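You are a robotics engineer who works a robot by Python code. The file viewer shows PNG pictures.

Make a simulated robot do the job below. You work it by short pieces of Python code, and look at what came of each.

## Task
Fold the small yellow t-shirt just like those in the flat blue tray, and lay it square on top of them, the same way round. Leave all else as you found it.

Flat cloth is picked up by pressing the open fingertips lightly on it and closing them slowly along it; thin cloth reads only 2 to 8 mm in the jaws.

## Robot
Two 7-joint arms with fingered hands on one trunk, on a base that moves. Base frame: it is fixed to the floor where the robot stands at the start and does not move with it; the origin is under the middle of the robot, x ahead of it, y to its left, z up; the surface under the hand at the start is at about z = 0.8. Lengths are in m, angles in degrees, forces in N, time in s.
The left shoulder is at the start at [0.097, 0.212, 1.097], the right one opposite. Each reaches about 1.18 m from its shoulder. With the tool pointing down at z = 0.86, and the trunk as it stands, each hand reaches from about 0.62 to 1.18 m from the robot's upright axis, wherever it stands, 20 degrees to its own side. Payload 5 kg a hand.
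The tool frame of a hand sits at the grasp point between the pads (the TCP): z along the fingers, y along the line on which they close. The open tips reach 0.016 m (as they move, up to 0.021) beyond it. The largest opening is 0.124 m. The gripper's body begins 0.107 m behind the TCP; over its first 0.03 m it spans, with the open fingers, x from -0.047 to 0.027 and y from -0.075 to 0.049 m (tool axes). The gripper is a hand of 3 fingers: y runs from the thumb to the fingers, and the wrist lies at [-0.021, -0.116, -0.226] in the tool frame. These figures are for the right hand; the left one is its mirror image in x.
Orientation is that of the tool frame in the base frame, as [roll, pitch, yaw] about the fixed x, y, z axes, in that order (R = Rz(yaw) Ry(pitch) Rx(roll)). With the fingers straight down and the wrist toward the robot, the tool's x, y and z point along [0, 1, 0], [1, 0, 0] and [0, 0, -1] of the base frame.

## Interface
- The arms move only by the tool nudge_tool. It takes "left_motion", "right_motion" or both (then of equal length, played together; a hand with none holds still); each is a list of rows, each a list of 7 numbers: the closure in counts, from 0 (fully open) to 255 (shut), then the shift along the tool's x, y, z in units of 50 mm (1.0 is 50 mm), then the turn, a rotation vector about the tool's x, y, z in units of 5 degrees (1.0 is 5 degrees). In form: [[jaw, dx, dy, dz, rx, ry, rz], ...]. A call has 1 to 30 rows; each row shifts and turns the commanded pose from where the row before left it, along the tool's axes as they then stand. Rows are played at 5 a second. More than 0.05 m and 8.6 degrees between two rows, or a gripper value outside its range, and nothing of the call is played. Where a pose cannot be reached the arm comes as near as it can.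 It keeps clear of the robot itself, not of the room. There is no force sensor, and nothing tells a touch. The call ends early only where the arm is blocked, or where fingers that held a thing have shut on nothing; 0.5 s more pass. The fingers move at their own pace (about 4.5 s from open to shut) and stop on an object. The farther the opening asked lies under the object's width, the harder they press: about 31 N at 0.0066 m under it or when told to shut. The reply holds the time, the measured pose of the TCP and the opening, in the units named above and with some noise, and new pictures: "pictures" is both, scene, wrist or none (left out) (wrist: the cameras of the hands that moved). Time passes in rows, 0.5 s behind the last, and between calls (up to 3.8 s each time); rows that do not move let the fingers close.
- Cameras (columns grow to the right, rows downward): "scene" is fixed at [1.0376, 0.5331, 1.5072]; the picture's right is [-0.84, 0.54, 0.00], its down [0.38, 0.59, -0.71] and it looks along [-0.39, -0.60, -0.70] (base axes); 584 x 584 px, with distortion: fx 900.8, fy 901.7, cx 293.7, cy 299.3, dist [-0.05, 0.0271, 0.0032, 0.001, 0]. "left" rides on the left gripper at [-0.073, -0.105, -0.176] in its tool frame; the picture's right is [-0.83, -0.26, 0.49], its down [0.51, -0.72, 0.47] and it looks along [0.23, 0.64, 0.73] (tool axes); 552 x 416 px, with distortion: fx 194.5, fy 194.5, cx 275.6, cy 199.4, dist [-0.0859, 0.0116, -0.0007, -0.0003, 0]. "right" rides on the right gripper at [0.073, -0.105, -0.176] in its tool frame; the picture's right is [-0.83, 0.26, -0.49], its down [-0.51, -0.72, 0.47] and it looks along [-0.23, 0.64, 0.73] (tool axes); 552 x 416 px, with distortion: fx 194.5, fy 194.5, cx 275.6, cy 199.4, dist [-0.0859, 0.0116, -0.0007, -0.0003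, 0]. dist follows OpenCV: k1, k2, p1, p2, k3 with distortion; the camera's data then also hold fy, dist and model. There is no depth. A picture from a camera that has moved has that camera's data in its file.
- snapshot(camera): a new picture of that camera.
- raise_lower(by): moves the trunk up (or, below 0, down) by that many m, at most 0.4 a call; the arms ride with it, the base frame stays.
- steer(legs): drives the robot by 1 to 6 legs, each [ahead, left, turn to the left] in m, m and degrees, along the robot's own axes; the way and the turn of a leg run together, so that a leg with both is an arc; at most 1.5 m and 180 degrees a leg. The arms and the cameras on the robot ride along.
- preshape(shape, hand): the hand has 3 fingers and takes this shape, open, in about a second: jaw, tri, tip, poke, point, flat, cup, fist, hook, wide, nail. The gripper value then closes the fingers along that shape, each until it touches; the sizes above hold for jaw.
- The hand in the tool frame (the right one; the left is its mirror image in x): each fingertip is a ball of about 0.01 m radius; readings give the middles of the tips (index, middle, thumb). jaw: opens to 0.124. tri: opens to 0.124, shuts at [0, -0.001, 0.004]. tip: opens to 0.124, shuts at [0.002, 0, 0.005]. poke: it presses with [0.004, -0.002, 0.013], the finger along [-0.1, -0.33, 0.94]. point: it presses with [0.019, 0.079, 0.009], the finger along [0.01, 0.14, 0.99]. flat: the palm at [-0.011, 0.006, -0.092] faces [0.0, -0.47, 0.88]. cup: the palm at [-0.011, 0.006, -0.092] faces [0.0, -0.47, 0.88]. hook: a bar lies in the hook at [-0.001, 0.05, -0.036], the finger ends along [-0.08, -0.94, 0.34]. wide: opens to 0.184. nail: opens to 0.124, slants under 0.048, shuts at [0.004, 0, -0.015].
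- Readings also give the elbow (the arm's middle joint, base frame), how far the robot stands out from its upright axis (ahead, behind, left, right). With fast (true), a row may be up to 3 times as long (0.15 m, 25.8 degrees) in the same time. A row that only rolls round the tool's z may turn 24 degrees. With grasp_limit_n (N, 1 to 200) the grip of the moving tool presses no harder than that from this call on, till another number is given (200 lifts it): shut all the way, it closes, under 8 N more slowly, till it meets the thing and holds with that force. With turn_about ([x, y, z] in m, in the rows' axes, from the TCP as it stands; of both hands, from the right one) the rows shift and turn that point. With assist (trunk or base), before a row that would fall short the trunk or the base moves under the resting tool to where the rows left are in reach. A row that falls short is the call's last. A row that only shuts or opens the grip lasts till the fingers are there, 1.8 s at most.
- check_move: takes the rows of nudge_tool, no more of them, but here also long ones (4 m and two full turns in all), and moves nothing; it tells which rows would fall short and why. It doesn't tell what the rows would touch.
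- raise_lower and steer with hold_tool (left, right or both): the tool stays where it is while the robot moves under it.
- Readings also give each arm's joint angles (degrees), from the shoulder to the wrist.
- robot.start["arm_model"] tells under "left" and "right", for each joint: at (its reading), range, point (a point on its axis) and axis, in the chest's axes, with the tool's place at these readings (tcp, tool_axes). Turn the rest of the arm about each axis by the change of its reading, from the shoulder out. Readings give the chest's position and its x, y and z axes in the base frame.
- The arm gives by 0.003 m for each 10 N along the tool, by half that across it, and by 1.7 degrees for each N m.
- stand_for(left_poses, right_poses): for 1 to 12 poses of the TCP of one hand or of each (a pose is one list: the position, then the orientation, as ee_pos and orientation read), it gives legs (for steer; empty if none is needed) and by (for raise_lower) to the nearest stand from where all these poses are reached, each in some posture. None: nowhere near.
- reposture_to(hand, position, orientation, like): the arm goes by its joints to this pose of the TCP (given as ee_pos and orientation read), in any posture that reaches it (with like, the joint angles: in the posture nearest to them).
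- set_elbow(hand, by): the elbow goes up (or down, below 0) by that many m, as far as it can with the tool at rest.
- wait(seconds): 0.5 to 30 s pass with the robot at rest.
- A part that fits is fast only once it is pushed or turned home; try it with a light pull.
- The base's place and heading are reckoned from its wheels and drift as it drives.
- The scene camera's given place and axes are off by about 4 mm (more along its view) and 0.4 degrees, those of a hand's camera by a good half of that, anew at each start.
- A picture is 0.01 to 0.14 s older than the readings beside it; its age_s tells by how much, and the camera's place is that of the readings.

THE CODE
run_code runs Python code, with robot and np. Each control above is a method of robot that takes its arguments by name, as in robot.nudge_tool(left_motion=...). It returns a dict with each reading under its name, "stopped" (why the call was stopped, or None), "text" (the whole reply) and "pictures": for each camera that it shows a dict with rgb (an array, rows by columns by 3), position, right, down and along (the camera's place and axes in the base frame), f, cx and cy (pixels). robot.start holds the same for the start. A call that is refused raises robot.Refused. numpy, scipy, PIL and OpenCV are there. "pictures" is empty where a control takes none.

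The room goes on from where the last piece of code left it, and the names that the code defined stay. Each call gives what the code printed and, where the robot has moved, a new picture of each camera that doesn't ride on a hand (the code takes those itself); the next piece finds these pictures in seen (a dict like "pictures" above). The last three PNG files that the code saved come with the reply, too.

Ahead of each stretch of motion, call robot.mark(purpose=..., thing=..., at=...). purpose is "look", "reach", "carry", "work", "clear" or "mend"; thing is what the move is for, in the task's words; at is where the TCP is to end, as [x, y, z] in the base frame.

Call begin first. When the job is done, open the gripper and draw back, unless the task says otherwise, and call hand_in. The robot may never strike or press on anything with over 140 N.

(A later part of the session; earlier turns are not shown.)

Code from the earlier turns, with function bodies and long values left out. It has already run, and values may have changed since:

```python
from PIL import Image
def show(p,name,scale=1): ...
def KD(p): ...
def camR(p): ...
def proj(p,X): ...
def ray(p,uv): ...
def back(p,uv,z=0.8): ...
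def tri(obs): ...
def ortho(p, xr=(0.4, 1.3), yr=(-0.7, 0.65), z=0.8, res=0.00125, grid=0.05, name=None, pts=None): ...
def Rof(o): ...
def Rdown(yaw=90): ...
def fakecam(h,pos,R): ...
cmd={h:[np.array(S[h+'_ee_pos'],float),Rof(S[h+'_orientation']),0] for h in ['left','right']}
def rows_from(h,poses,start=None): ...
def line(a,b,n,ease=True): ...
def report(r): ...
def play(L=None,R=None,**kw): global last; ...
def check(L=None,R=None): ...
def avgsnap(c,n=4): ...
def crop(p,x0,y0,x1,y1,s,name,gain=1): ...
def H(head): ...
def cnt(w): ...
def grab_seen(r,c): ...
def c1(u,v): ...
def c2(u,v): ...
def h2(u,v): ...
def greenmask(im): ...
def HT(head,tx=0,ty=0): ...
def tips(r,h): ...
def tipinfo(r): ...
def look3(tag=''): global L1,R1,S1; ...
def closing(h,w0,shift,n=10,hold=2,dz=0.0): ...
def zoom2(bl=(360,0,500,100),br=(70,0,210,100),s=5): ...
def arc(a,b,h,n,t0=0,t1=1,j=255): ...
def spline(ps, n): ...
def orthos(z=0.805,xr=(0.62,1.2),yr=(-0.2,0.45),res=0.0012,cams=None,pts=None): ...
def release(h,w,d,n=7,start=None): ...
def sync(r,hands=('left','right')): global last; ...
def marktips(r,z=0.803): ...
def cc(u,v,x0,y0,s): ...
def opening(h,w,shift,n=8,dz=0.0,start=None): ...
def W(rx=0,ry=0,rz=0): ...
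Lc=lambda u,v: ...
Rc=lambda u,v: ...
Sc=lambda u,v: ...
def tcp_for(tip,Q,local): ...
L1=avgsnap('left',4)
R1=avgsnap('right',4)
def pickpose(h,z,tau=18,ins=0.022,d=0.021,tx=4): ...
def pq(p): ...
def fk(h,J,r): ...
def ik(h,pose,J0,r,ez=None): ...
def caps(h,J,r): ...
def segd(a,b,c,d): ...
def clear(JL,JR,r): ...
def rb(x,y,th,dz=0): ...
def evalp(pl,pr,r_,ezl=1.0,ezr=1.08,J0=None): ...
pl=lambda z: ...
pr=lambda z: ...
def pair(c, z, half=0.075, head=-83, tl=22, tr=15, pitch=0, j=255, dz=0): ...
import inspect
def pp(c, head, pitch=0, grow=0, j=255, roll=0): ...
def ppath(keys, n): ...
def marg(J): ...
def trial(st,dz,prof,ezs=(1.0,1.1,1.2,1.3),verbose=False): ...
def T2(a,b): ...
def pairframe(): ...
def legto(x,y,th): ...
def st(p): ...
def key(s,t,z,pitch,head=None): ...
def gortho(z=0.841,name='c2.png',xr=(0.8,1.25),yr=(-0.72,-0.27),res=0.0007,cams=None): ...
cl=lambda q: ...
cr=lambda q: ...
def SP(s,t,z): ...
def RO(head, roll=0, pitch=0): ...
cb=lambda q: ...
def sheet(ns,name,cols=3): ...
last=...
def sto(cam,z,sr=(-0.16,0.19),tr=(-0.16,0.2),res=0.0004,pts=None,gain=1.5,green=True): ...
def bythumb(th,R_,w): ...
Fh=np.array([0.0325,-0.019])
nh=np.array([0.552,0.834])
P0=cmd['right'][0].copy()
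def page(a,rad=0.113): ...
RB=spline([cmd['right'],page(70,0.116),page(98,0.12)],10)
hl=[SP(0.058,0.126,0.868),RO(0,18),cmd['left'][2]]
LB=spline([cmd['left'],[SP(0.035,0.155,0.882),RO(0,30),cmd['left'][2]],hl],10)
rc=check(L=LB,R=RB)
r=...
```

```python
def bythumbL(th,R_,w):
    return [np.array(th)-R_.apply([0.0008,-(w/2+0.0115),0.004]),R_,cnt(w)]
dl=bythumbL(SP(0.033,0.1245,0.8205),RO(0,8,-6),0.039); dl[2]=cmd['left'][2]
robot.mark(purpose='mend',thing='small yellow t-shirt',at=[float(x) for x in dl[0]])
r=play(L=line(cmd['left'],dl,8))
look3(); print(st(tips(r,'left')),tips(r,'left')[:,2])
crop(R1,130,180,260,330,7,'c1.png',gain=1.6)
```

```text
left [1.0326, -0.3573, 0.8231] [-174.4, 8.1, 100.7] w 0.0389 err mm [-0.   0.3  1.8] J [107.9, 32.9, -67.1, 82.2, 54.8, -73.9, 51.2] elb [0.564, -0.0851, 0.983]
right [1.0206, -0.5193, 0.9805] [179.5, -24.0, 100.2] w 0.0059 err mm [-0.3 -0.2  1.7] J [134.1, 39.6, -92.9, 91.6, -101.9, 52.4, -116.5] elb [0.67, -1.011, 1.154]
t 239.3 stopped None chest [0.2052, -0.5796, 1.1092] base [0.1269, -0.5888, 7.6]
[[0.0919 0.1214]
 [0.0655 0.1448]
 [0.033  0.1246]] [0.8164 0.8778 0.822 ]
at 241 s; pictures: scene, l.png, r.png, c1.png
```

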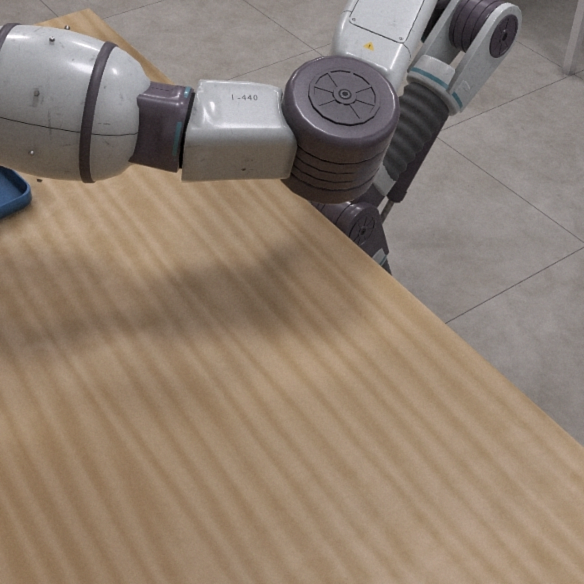

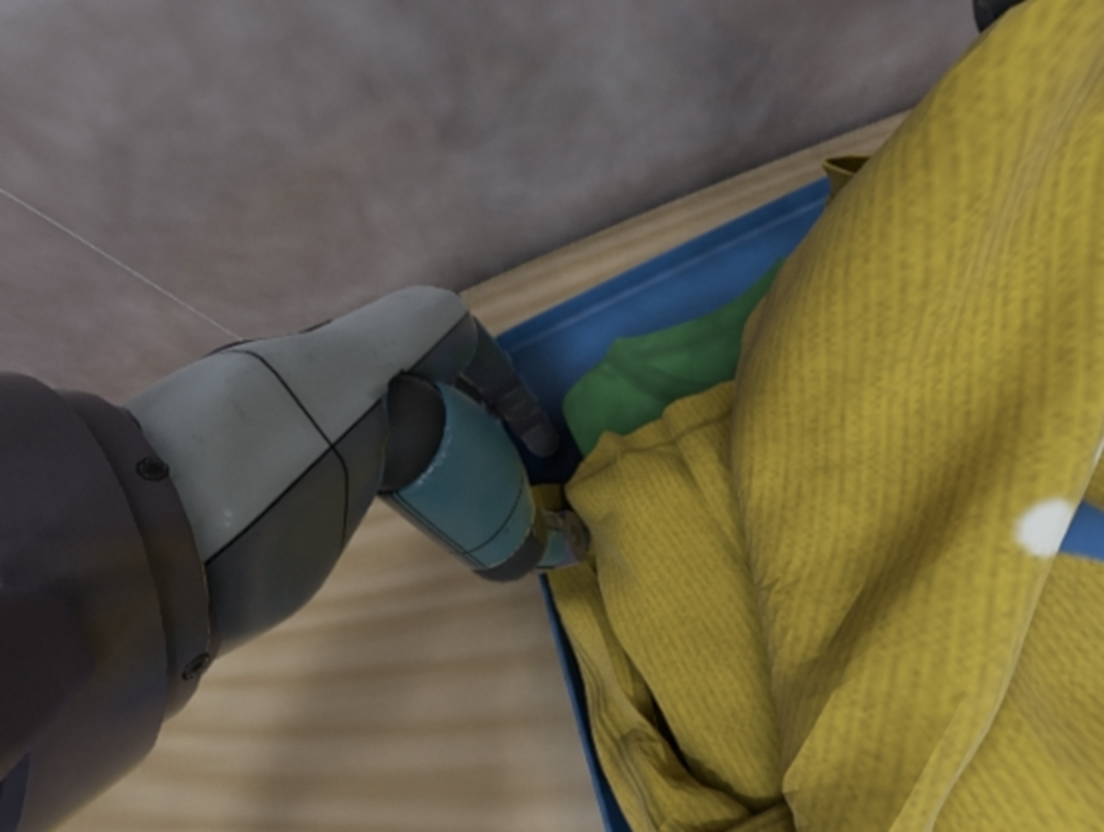

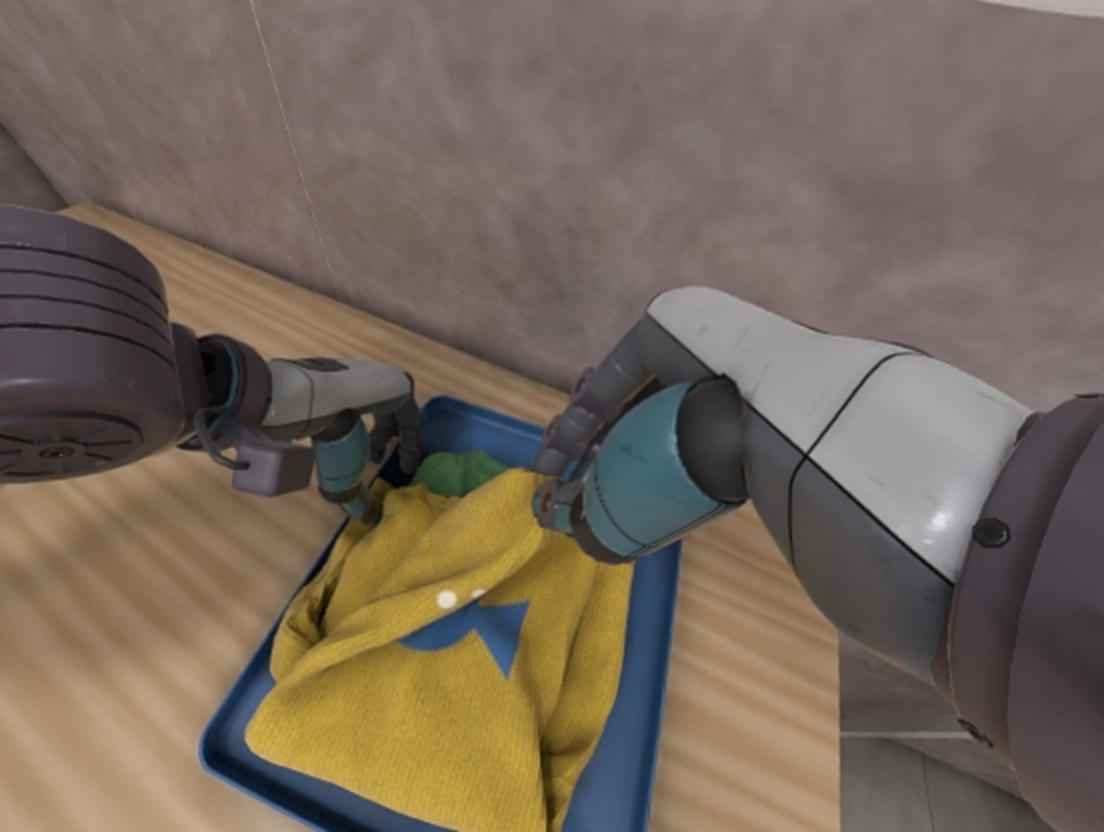

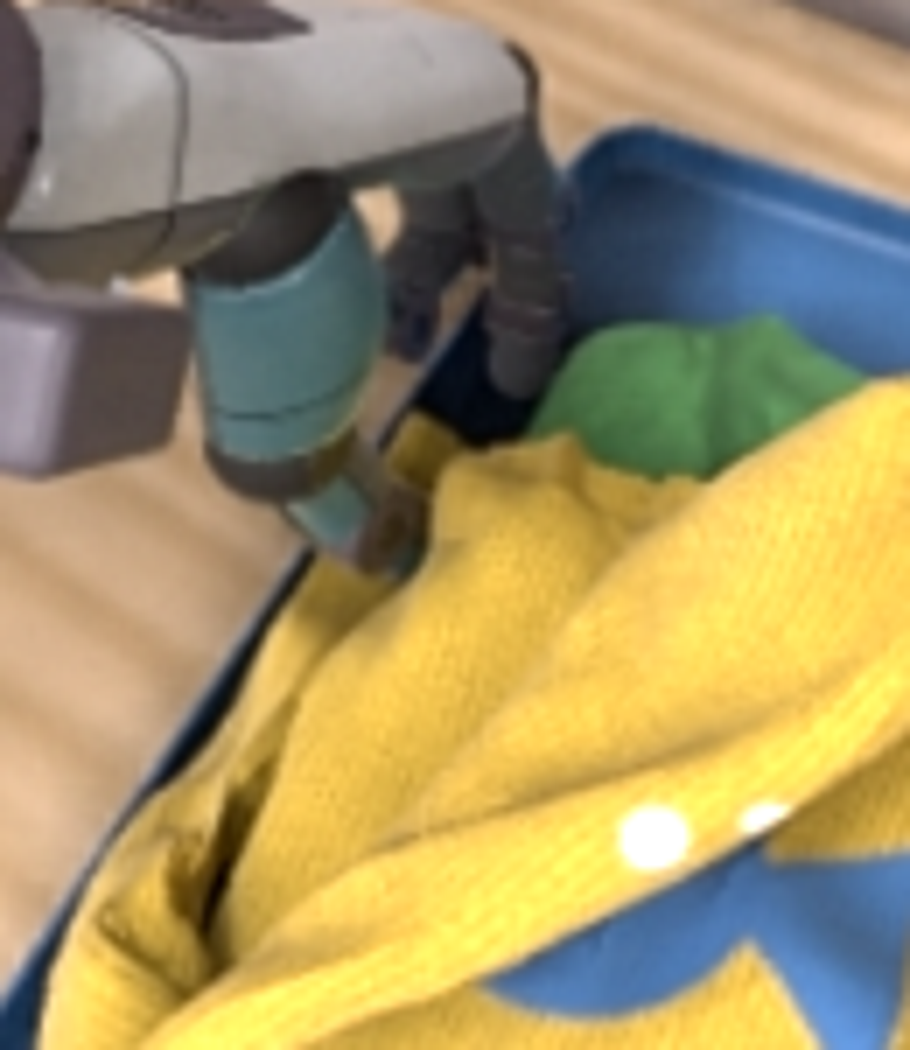

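```python
LB=[bythumbL(SP(0.033+0.004*i/10,0.125,0.8195),RO(0,8,-6-2*i/10),0.039*(1-i/10)) for i in range(1,11)]
LB[-1][2]=255; LB+=[LB[-1]]*2
r=play(L=LB)
look3(); print(r['left_fingertips'],st(tips(r,'left')),tips(r,'left')[:,2])
crop(R1,130,180,260,330,7,'c1.png',gain=1.6)
```

```text
left [1.018, -0.359, 0.8219] [-172.2, 8.1, 100.4] w 0.0059 err mm [ 0.6  0.6 -0. ] J [107.6, 33.5, -66.7, 83.6, 56.4, -75.7, 50.9] elb [0.56, -0.0798, 0.9821]
right [1.021, -0.5193, 0.9801] [179.6, -24.0, 100.2] w 0.0059 err mm [ 0.1 -0.2  1.3] J [134.1, 39.6, -92.9, 91.6, -101.8, 52.4, -116.5] elb [0.67, -1.011, 1.154]
t 247.1 stopped None chest [0.2057, -0.5796, 1.1091] base [0.127, -0.5888, 7.6]
[[-0.0044, 0.0068, 0.0032], [0.0126, -0.0029, -0.0713], [0.0007, -0.0059, 0.0009]] [[0.0559 0.1201]
 [0.0565 0.1475]
 [0.0437 0.1257]] [0.8185 0.8904 0.8217]
at 247 s; pictures: scene, l.png, r.png, c1.png
```

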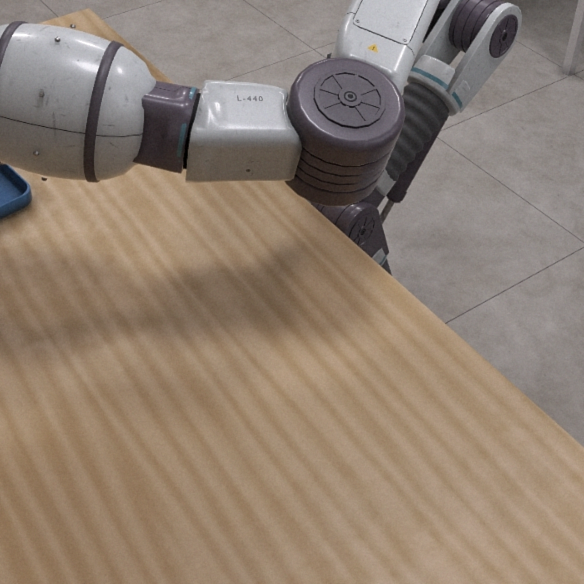

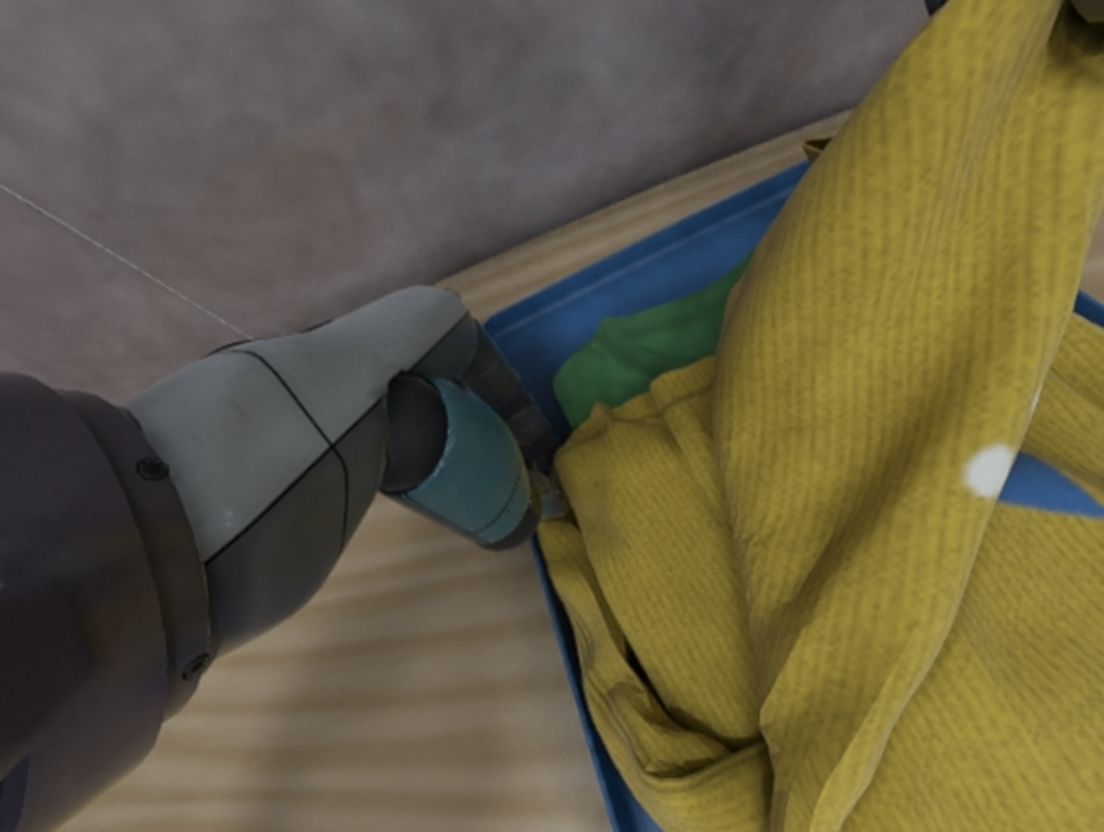

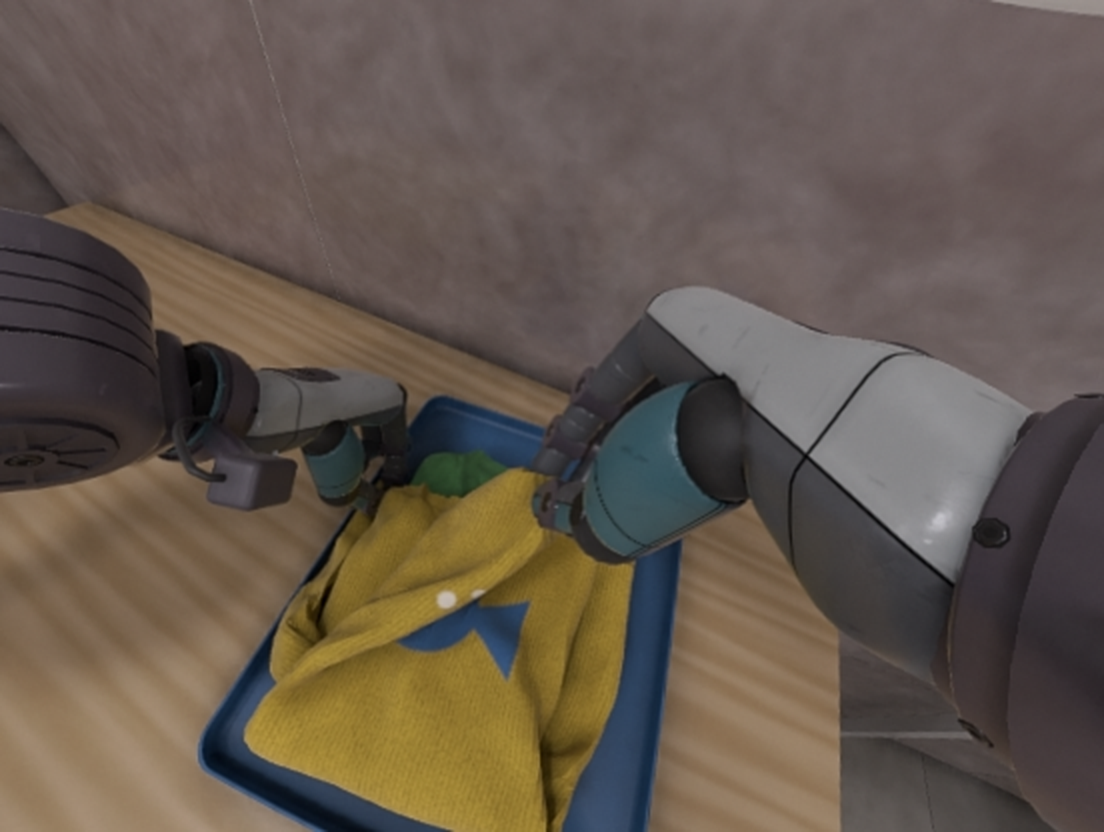

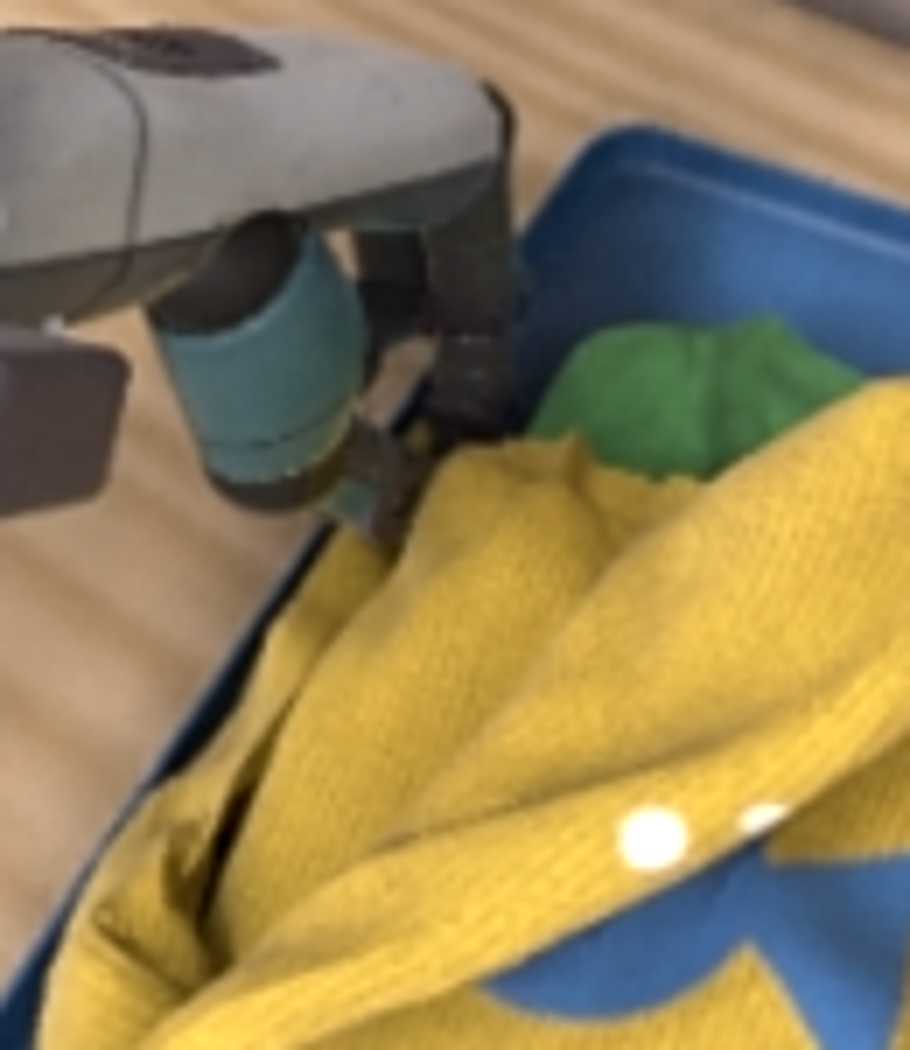

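```python
print(st(cmd['left'][0]))
LB=spline([cmd['left'],[SP(0.052,0.129,0.85),RO(0,10,-6),255],[SP(0.058,0.122,0.878),RO(0,14,-3),255],[SP(0.062,0.102,0.895),RO(0,18,0),255]],9)
robot.mark(purpose='mend',thing='small yellow t-shirt',at=[float(x) for x in SP(0.075,0.04,0.875)])
r=play(L=LB)
look3(); print(r['left_fingertips'])
crop(R1,110,180,280,380,5,'c1.png',gain=1.6)
```

```text
[0.0489 0.1245]
left [1.0317, -0.3704, 0.8891] [-179.0, 16.3, 100.6] w 0.0 err mm [-2.7  9.  -5.9] J [108.1, 35.4, -62.6, 87.4, 56.1, -71.2, 55.2] elb [0.552, -0.0671, 0.9901]
right [1.0209, -0.5195, 0.9801] [179.6, -24.0, 100.2] w 0.0059 err mm [ 0.  -0.4  1.3] J [134.1, 39.6, -92.9, 91.6, -101.8, 52.4, -116.5] elb [0.67, -1.011, 1.154]
t 249.1 stopped stopped in row 8 (left hand): the held thing left the tool; the commanded pose is now the measured one chest [0.2057, -0.5797, 1.1092] base [0.1269, -0.5888, 7.6]
[[-0.0039, 0.0073, 0.0046], [0.0141, -0.0032, -0.0608], [0.0011, -0.0066, 0.0041]]
at 249 s; pictures: scene, l.png, r.png, c1.png
```

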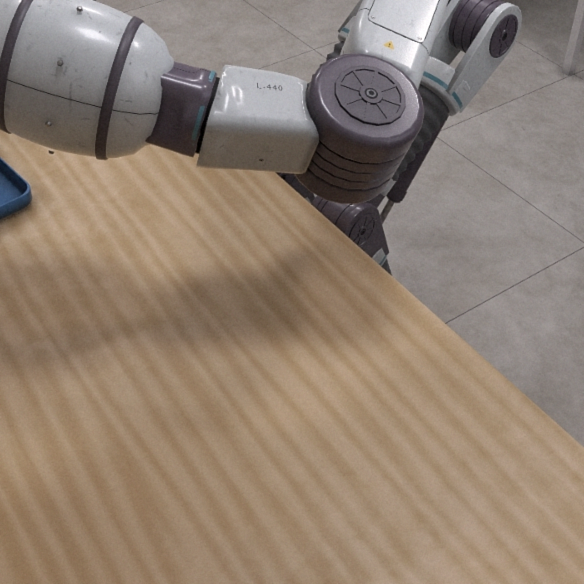

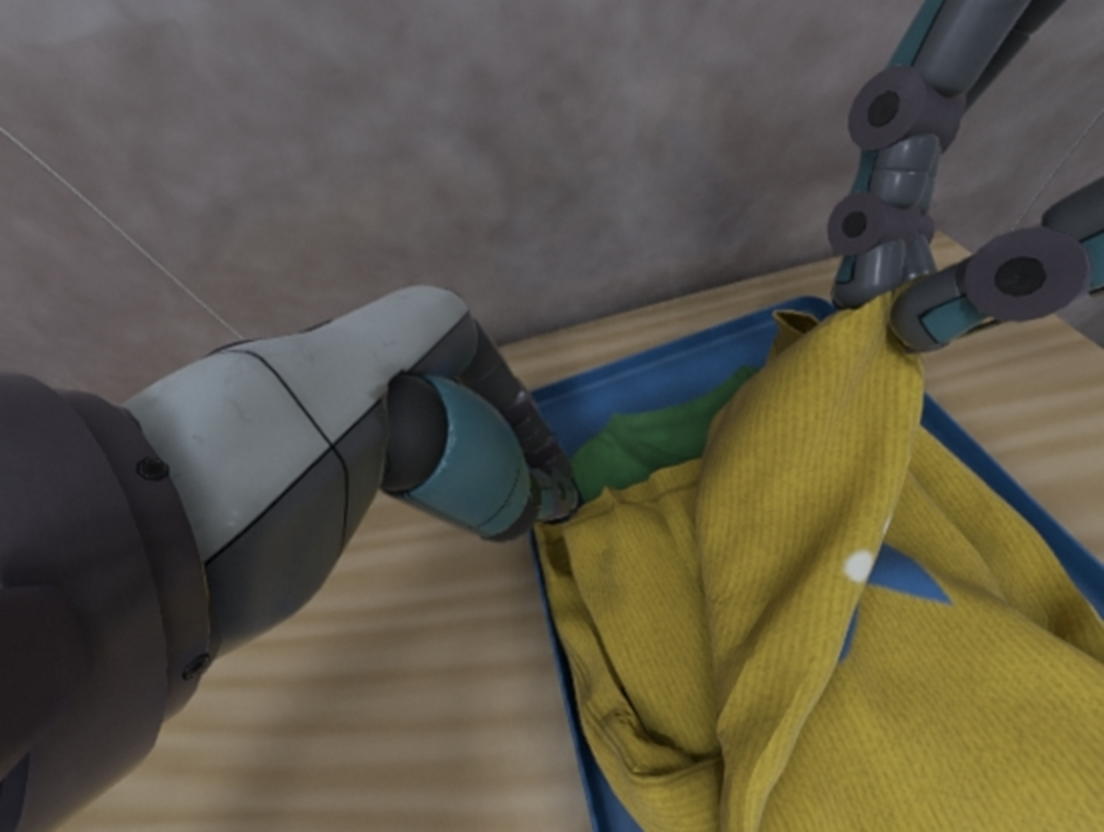

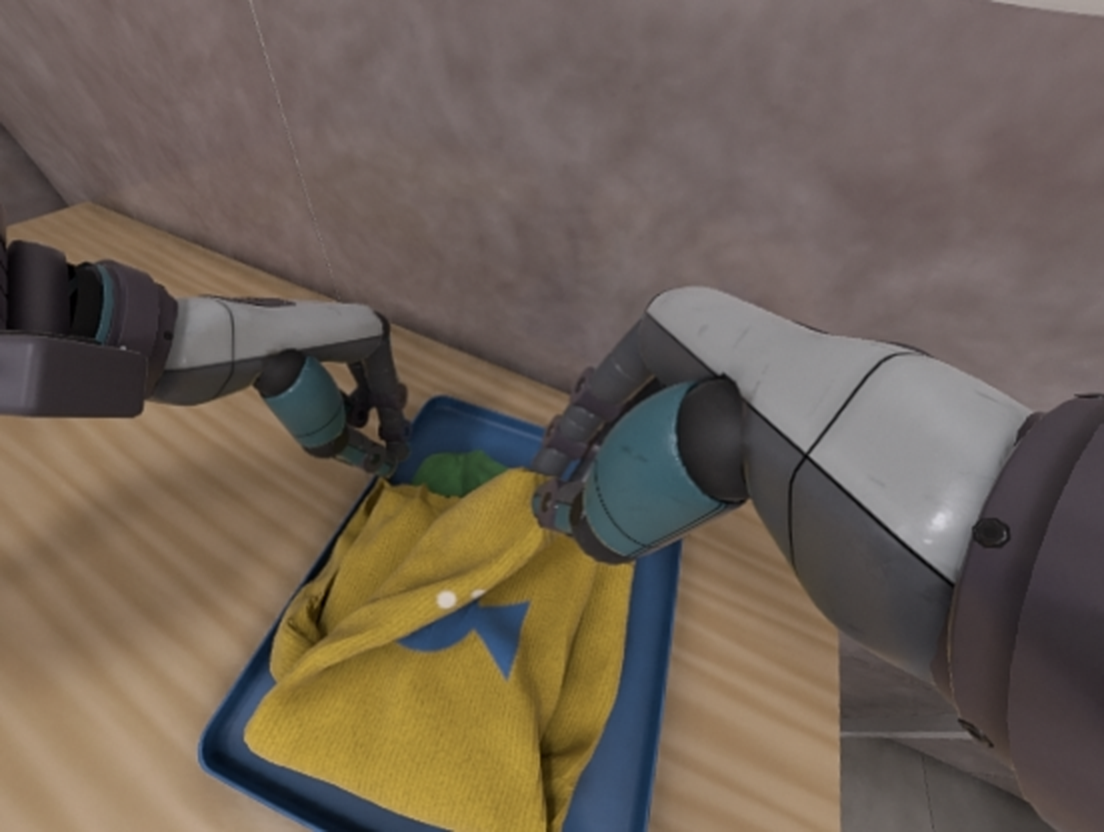

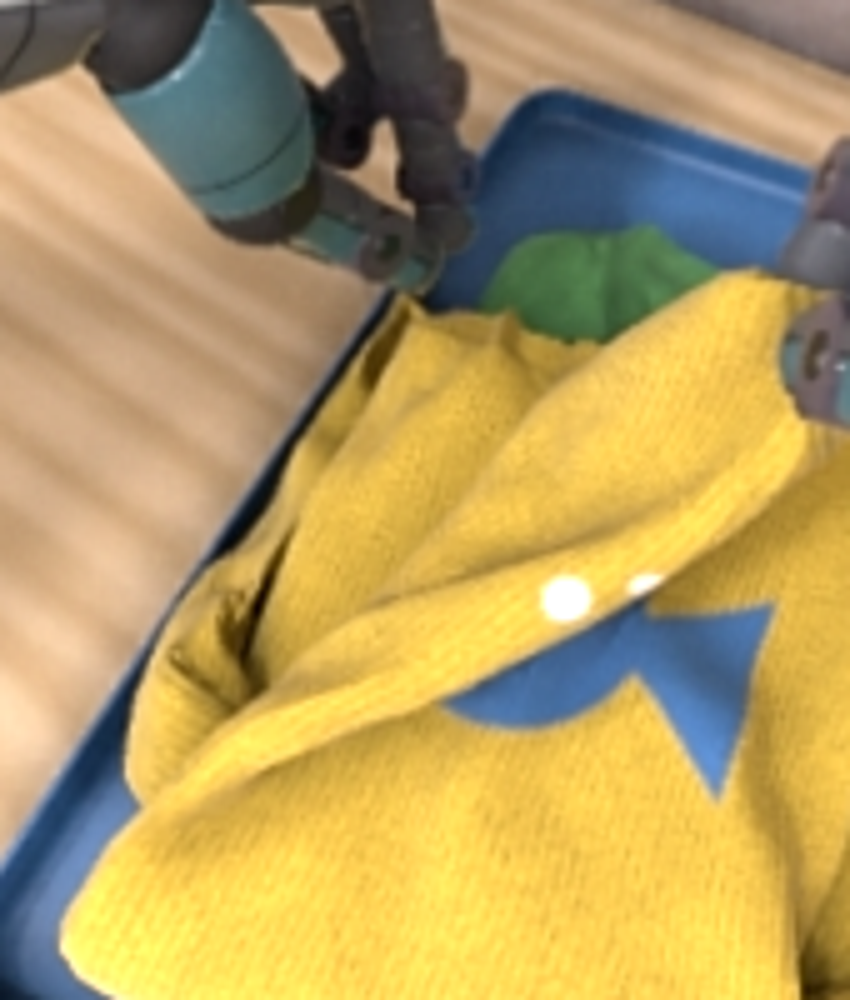

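```python
sync(last,hands=('left',))
Lc_=avgsnap('left',8)
crop(Lc_,245,215,385,416,5,'c1.png',gain=2.0)
Image.fromarray(np.hstack([sto(Lc_,z,(-0.12,0.12),(0.03,0.17),0.00025,gain=1.8) for z in (0.815,0.835)])).save('c2.png')
print(st(Lc_['position']),Lc_['position'])
```

```text
left [1.0317, -0.3704, 0.8891] [-179.0, 16.3, 100.6] w 0.0 err mm [0. 0. 0.] J [108.1, 35.4, -62.6, 87.4, 56.1, -71.2, 55.2] elb [0.552, -0.0671, 0.9901]
right [1.0209, -0.5195, 0.9801] [179.6, -24.0, 100.2] w 0.0059 err mm [ 0.  -0.4  1.3] J [134.1, 39.6, -92.9, 91.6, -101.8, 52.4, -116.5] elb [0.67, -1.011, 1.154]
t 249.1 stopped stopped in row 8 (left hand): the held thing left the tool; the commanded pose is now the measured one chest [0.2057, -0.5797, 1.1092] base [0.1269, -0.5888, 7.6]
[-0.041  0.091] [ 0.9351 -0.409   1.0789]
at 249 s; pictures: c1.png, c2.png
```

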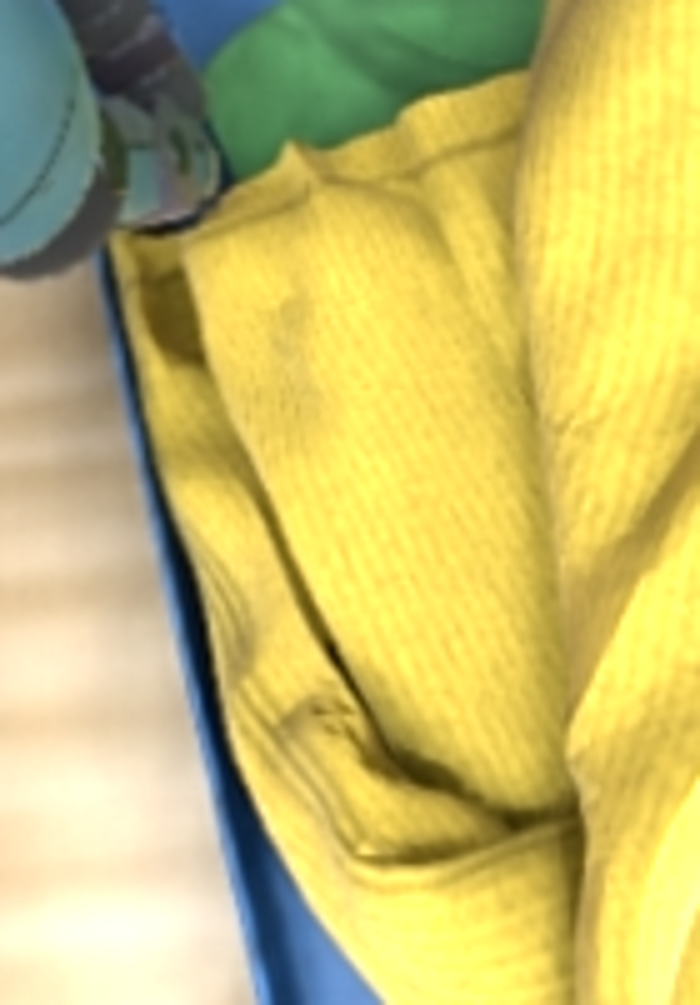

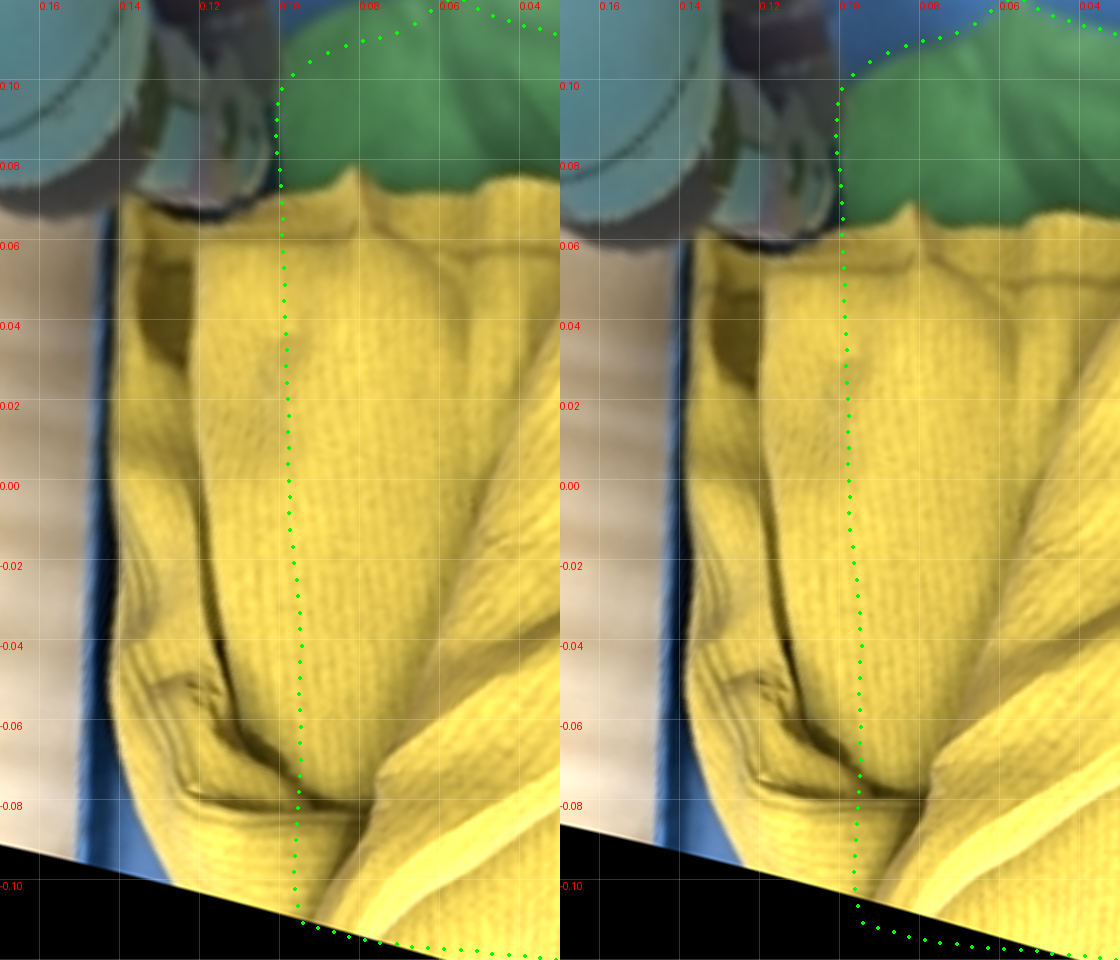

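```python
w_=0.028
up=bythumbL(SP(0.011,0.127,0.85),RO(0,8,-6),w_); dl=bythumbL(SP(0.011,0.1265,0.8172),RO(0,8,-6),w_)
LB=spline([cmd['left'],up,dl],11)
robot.mark(purpose='mend',thing='small yellow t-shirt',at=[float(x) for x in dl[0]])
r=play(L=LB)
look3(); print(r['left_fingertips'],st(tips(r,'left')),tips(r,'left')[:,2])
crop(R1,130,180,260,330,7,'c1.png',gain=1.8); crop(L1,225,170,345,330,6,'c2.png',gain=2.2)
```

```text
left [1.0055, -0.3601, 0.8196] [-174.2, 8.0, 100.5] w 0.0182 err mm [0.3 0.4 1. ] J [106.5, 35.2, -66.9, 87.7, 54.1, -75.2, 53.6] elb [0.549, -0.069, 0.9779]
right [1.0209, -0.5194, 0.9801] [179.5, -24.0, 100.2] w 0.0059 err mm [ 0.  -0.3  1.3] J [134.0, 39.6, -92.9, 91.6, -101.9, 52.3, -116.5] elb [0.67, -1.011, 1.154]
t 251.9 stopped None chest [0.2053, -0.5797, 1.1103] base [0.127, -0.5888, 7.6]
[[-0.0037, 0.0103, 0.0029], [0.0128, -0.0039, -0.0664], [-0.0011, -0.0139, 0.0013]] [[0.0471 0.122 ]
 [0.04   0.1482]
 [0.0232 0.1252]] [0.8162 0.8836 0.8199]
at 254 s; pictures: scene, r.png, c1.png, c2.png
```

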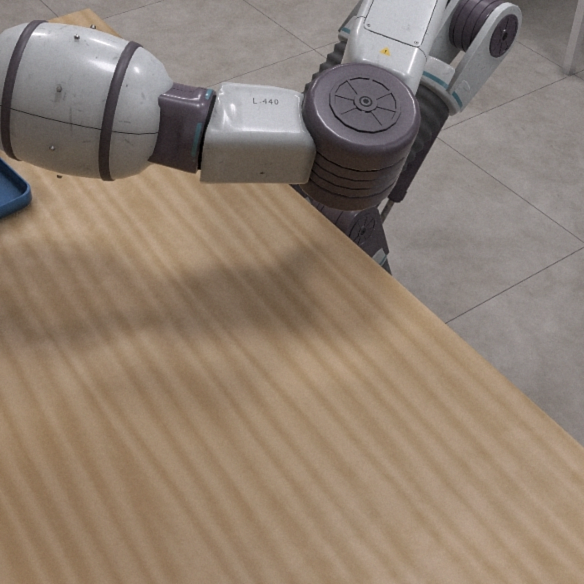

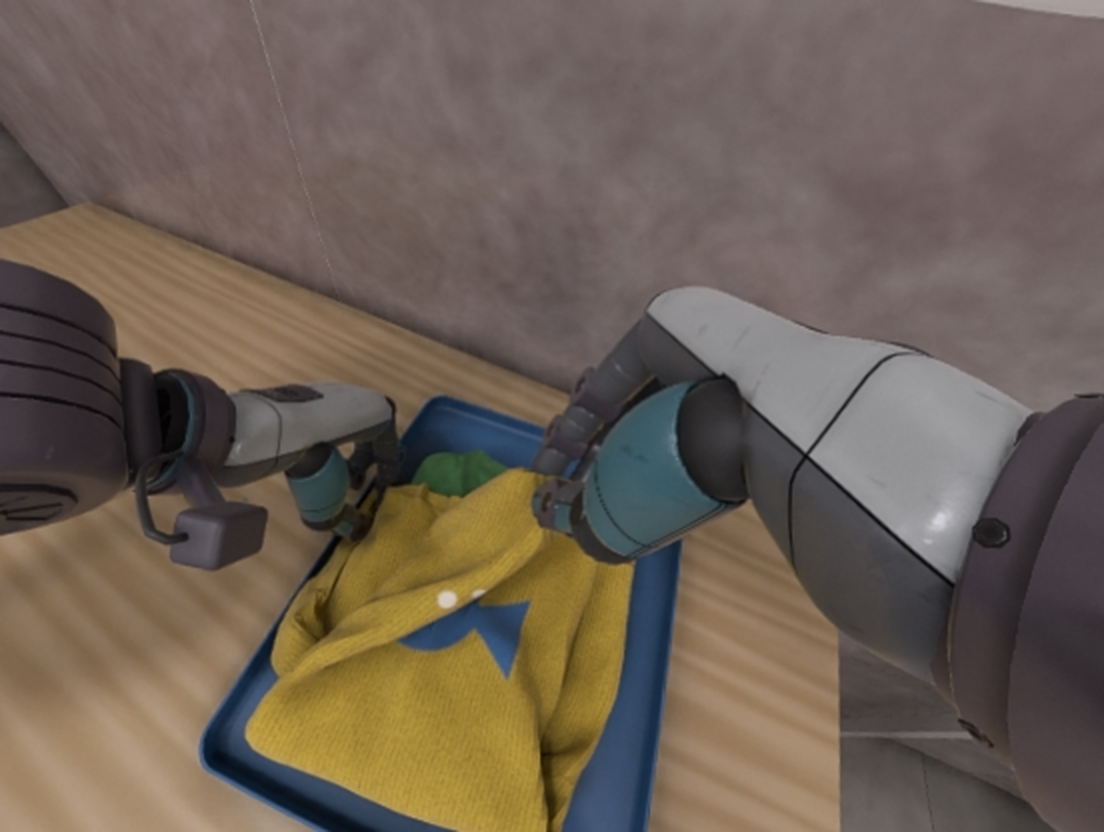

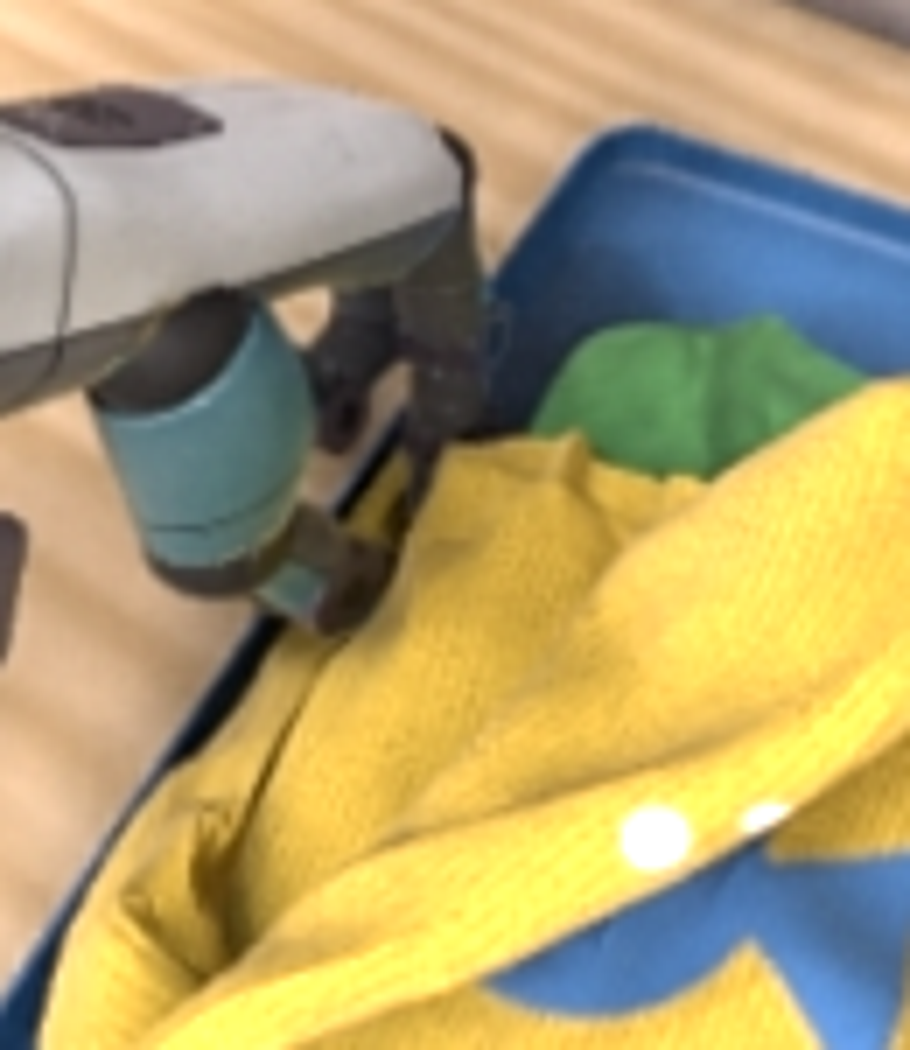

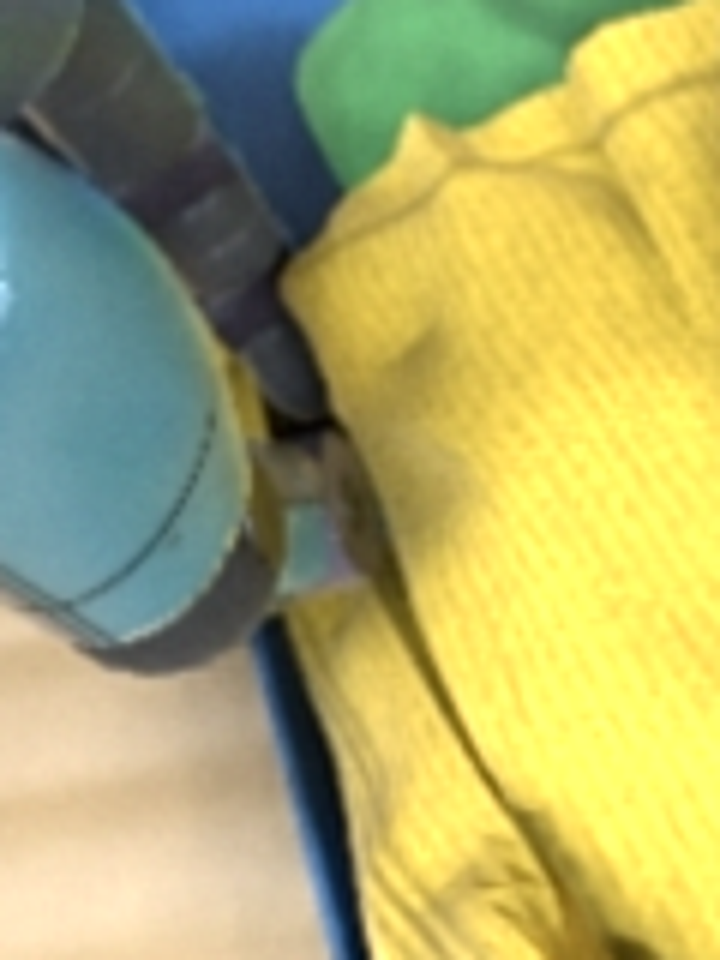

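```python
r2=robot.snapshot(camera='left'); print(r2['text'][:900]); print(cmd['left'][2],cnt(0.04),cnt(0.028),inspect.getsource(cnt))
```

```text
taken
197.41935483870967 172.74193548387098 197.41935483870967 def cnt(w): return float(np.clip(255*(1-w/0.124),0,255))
at 258 s; pictures: none, as the robot has not moved
```

```python
w_=0.03
up=bythumbL(SP(0.011,0.1265,0.832),RO(0,8,-6),w_)
r=play(L=line(cmd['left'],up,4))
look3(); print(r['left_fingertips'],st(tips(r,'left')),tips(r,'left')[:,2])
crop(R1,130,180,260,330,7,'c1.png',gain=1.8); crop(L1,225,170,345,330,6,'c2.png',gain=2.2)
```

```text
left [1.0061, -0.3601, 0.8329] [-174.2, 8.0, 100.5] w 0.03 err mm [-0.1  0.2 -0.4] J [107.2, 35.1, -66.4, 87.7, 54.6, -76.2, 53.3] elb [0.552, -0.07, 0.983]
right [1.021, -0.5193, 0.9801] [179.5, -24.0, 100.2] w 0.0059 err mm [ 0.1 -0.2  1.3] J [134.0, 39.6, -92.9, 91.6, -101.9, 52.3, -116.5] elb [0.67, -1.011, 1.1551]
t 262.5 stopped None chest [0.2055, -0.5796, 1.1103] base [0.127, -0.5888, 7.6]
[[-0.001, 0.0247, 0.0055], [0.0119, -0.0043, -0.057], [0.0003, -0.0246, 0.0042]] [[0.0617 0.124 ]
 [0.0392 0.1459]
 [0.0128 0.1262]] [0.8251 0.8878 0.8312]
at 264 s; pictures: scene, r.png, c1.png, c2.png
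```

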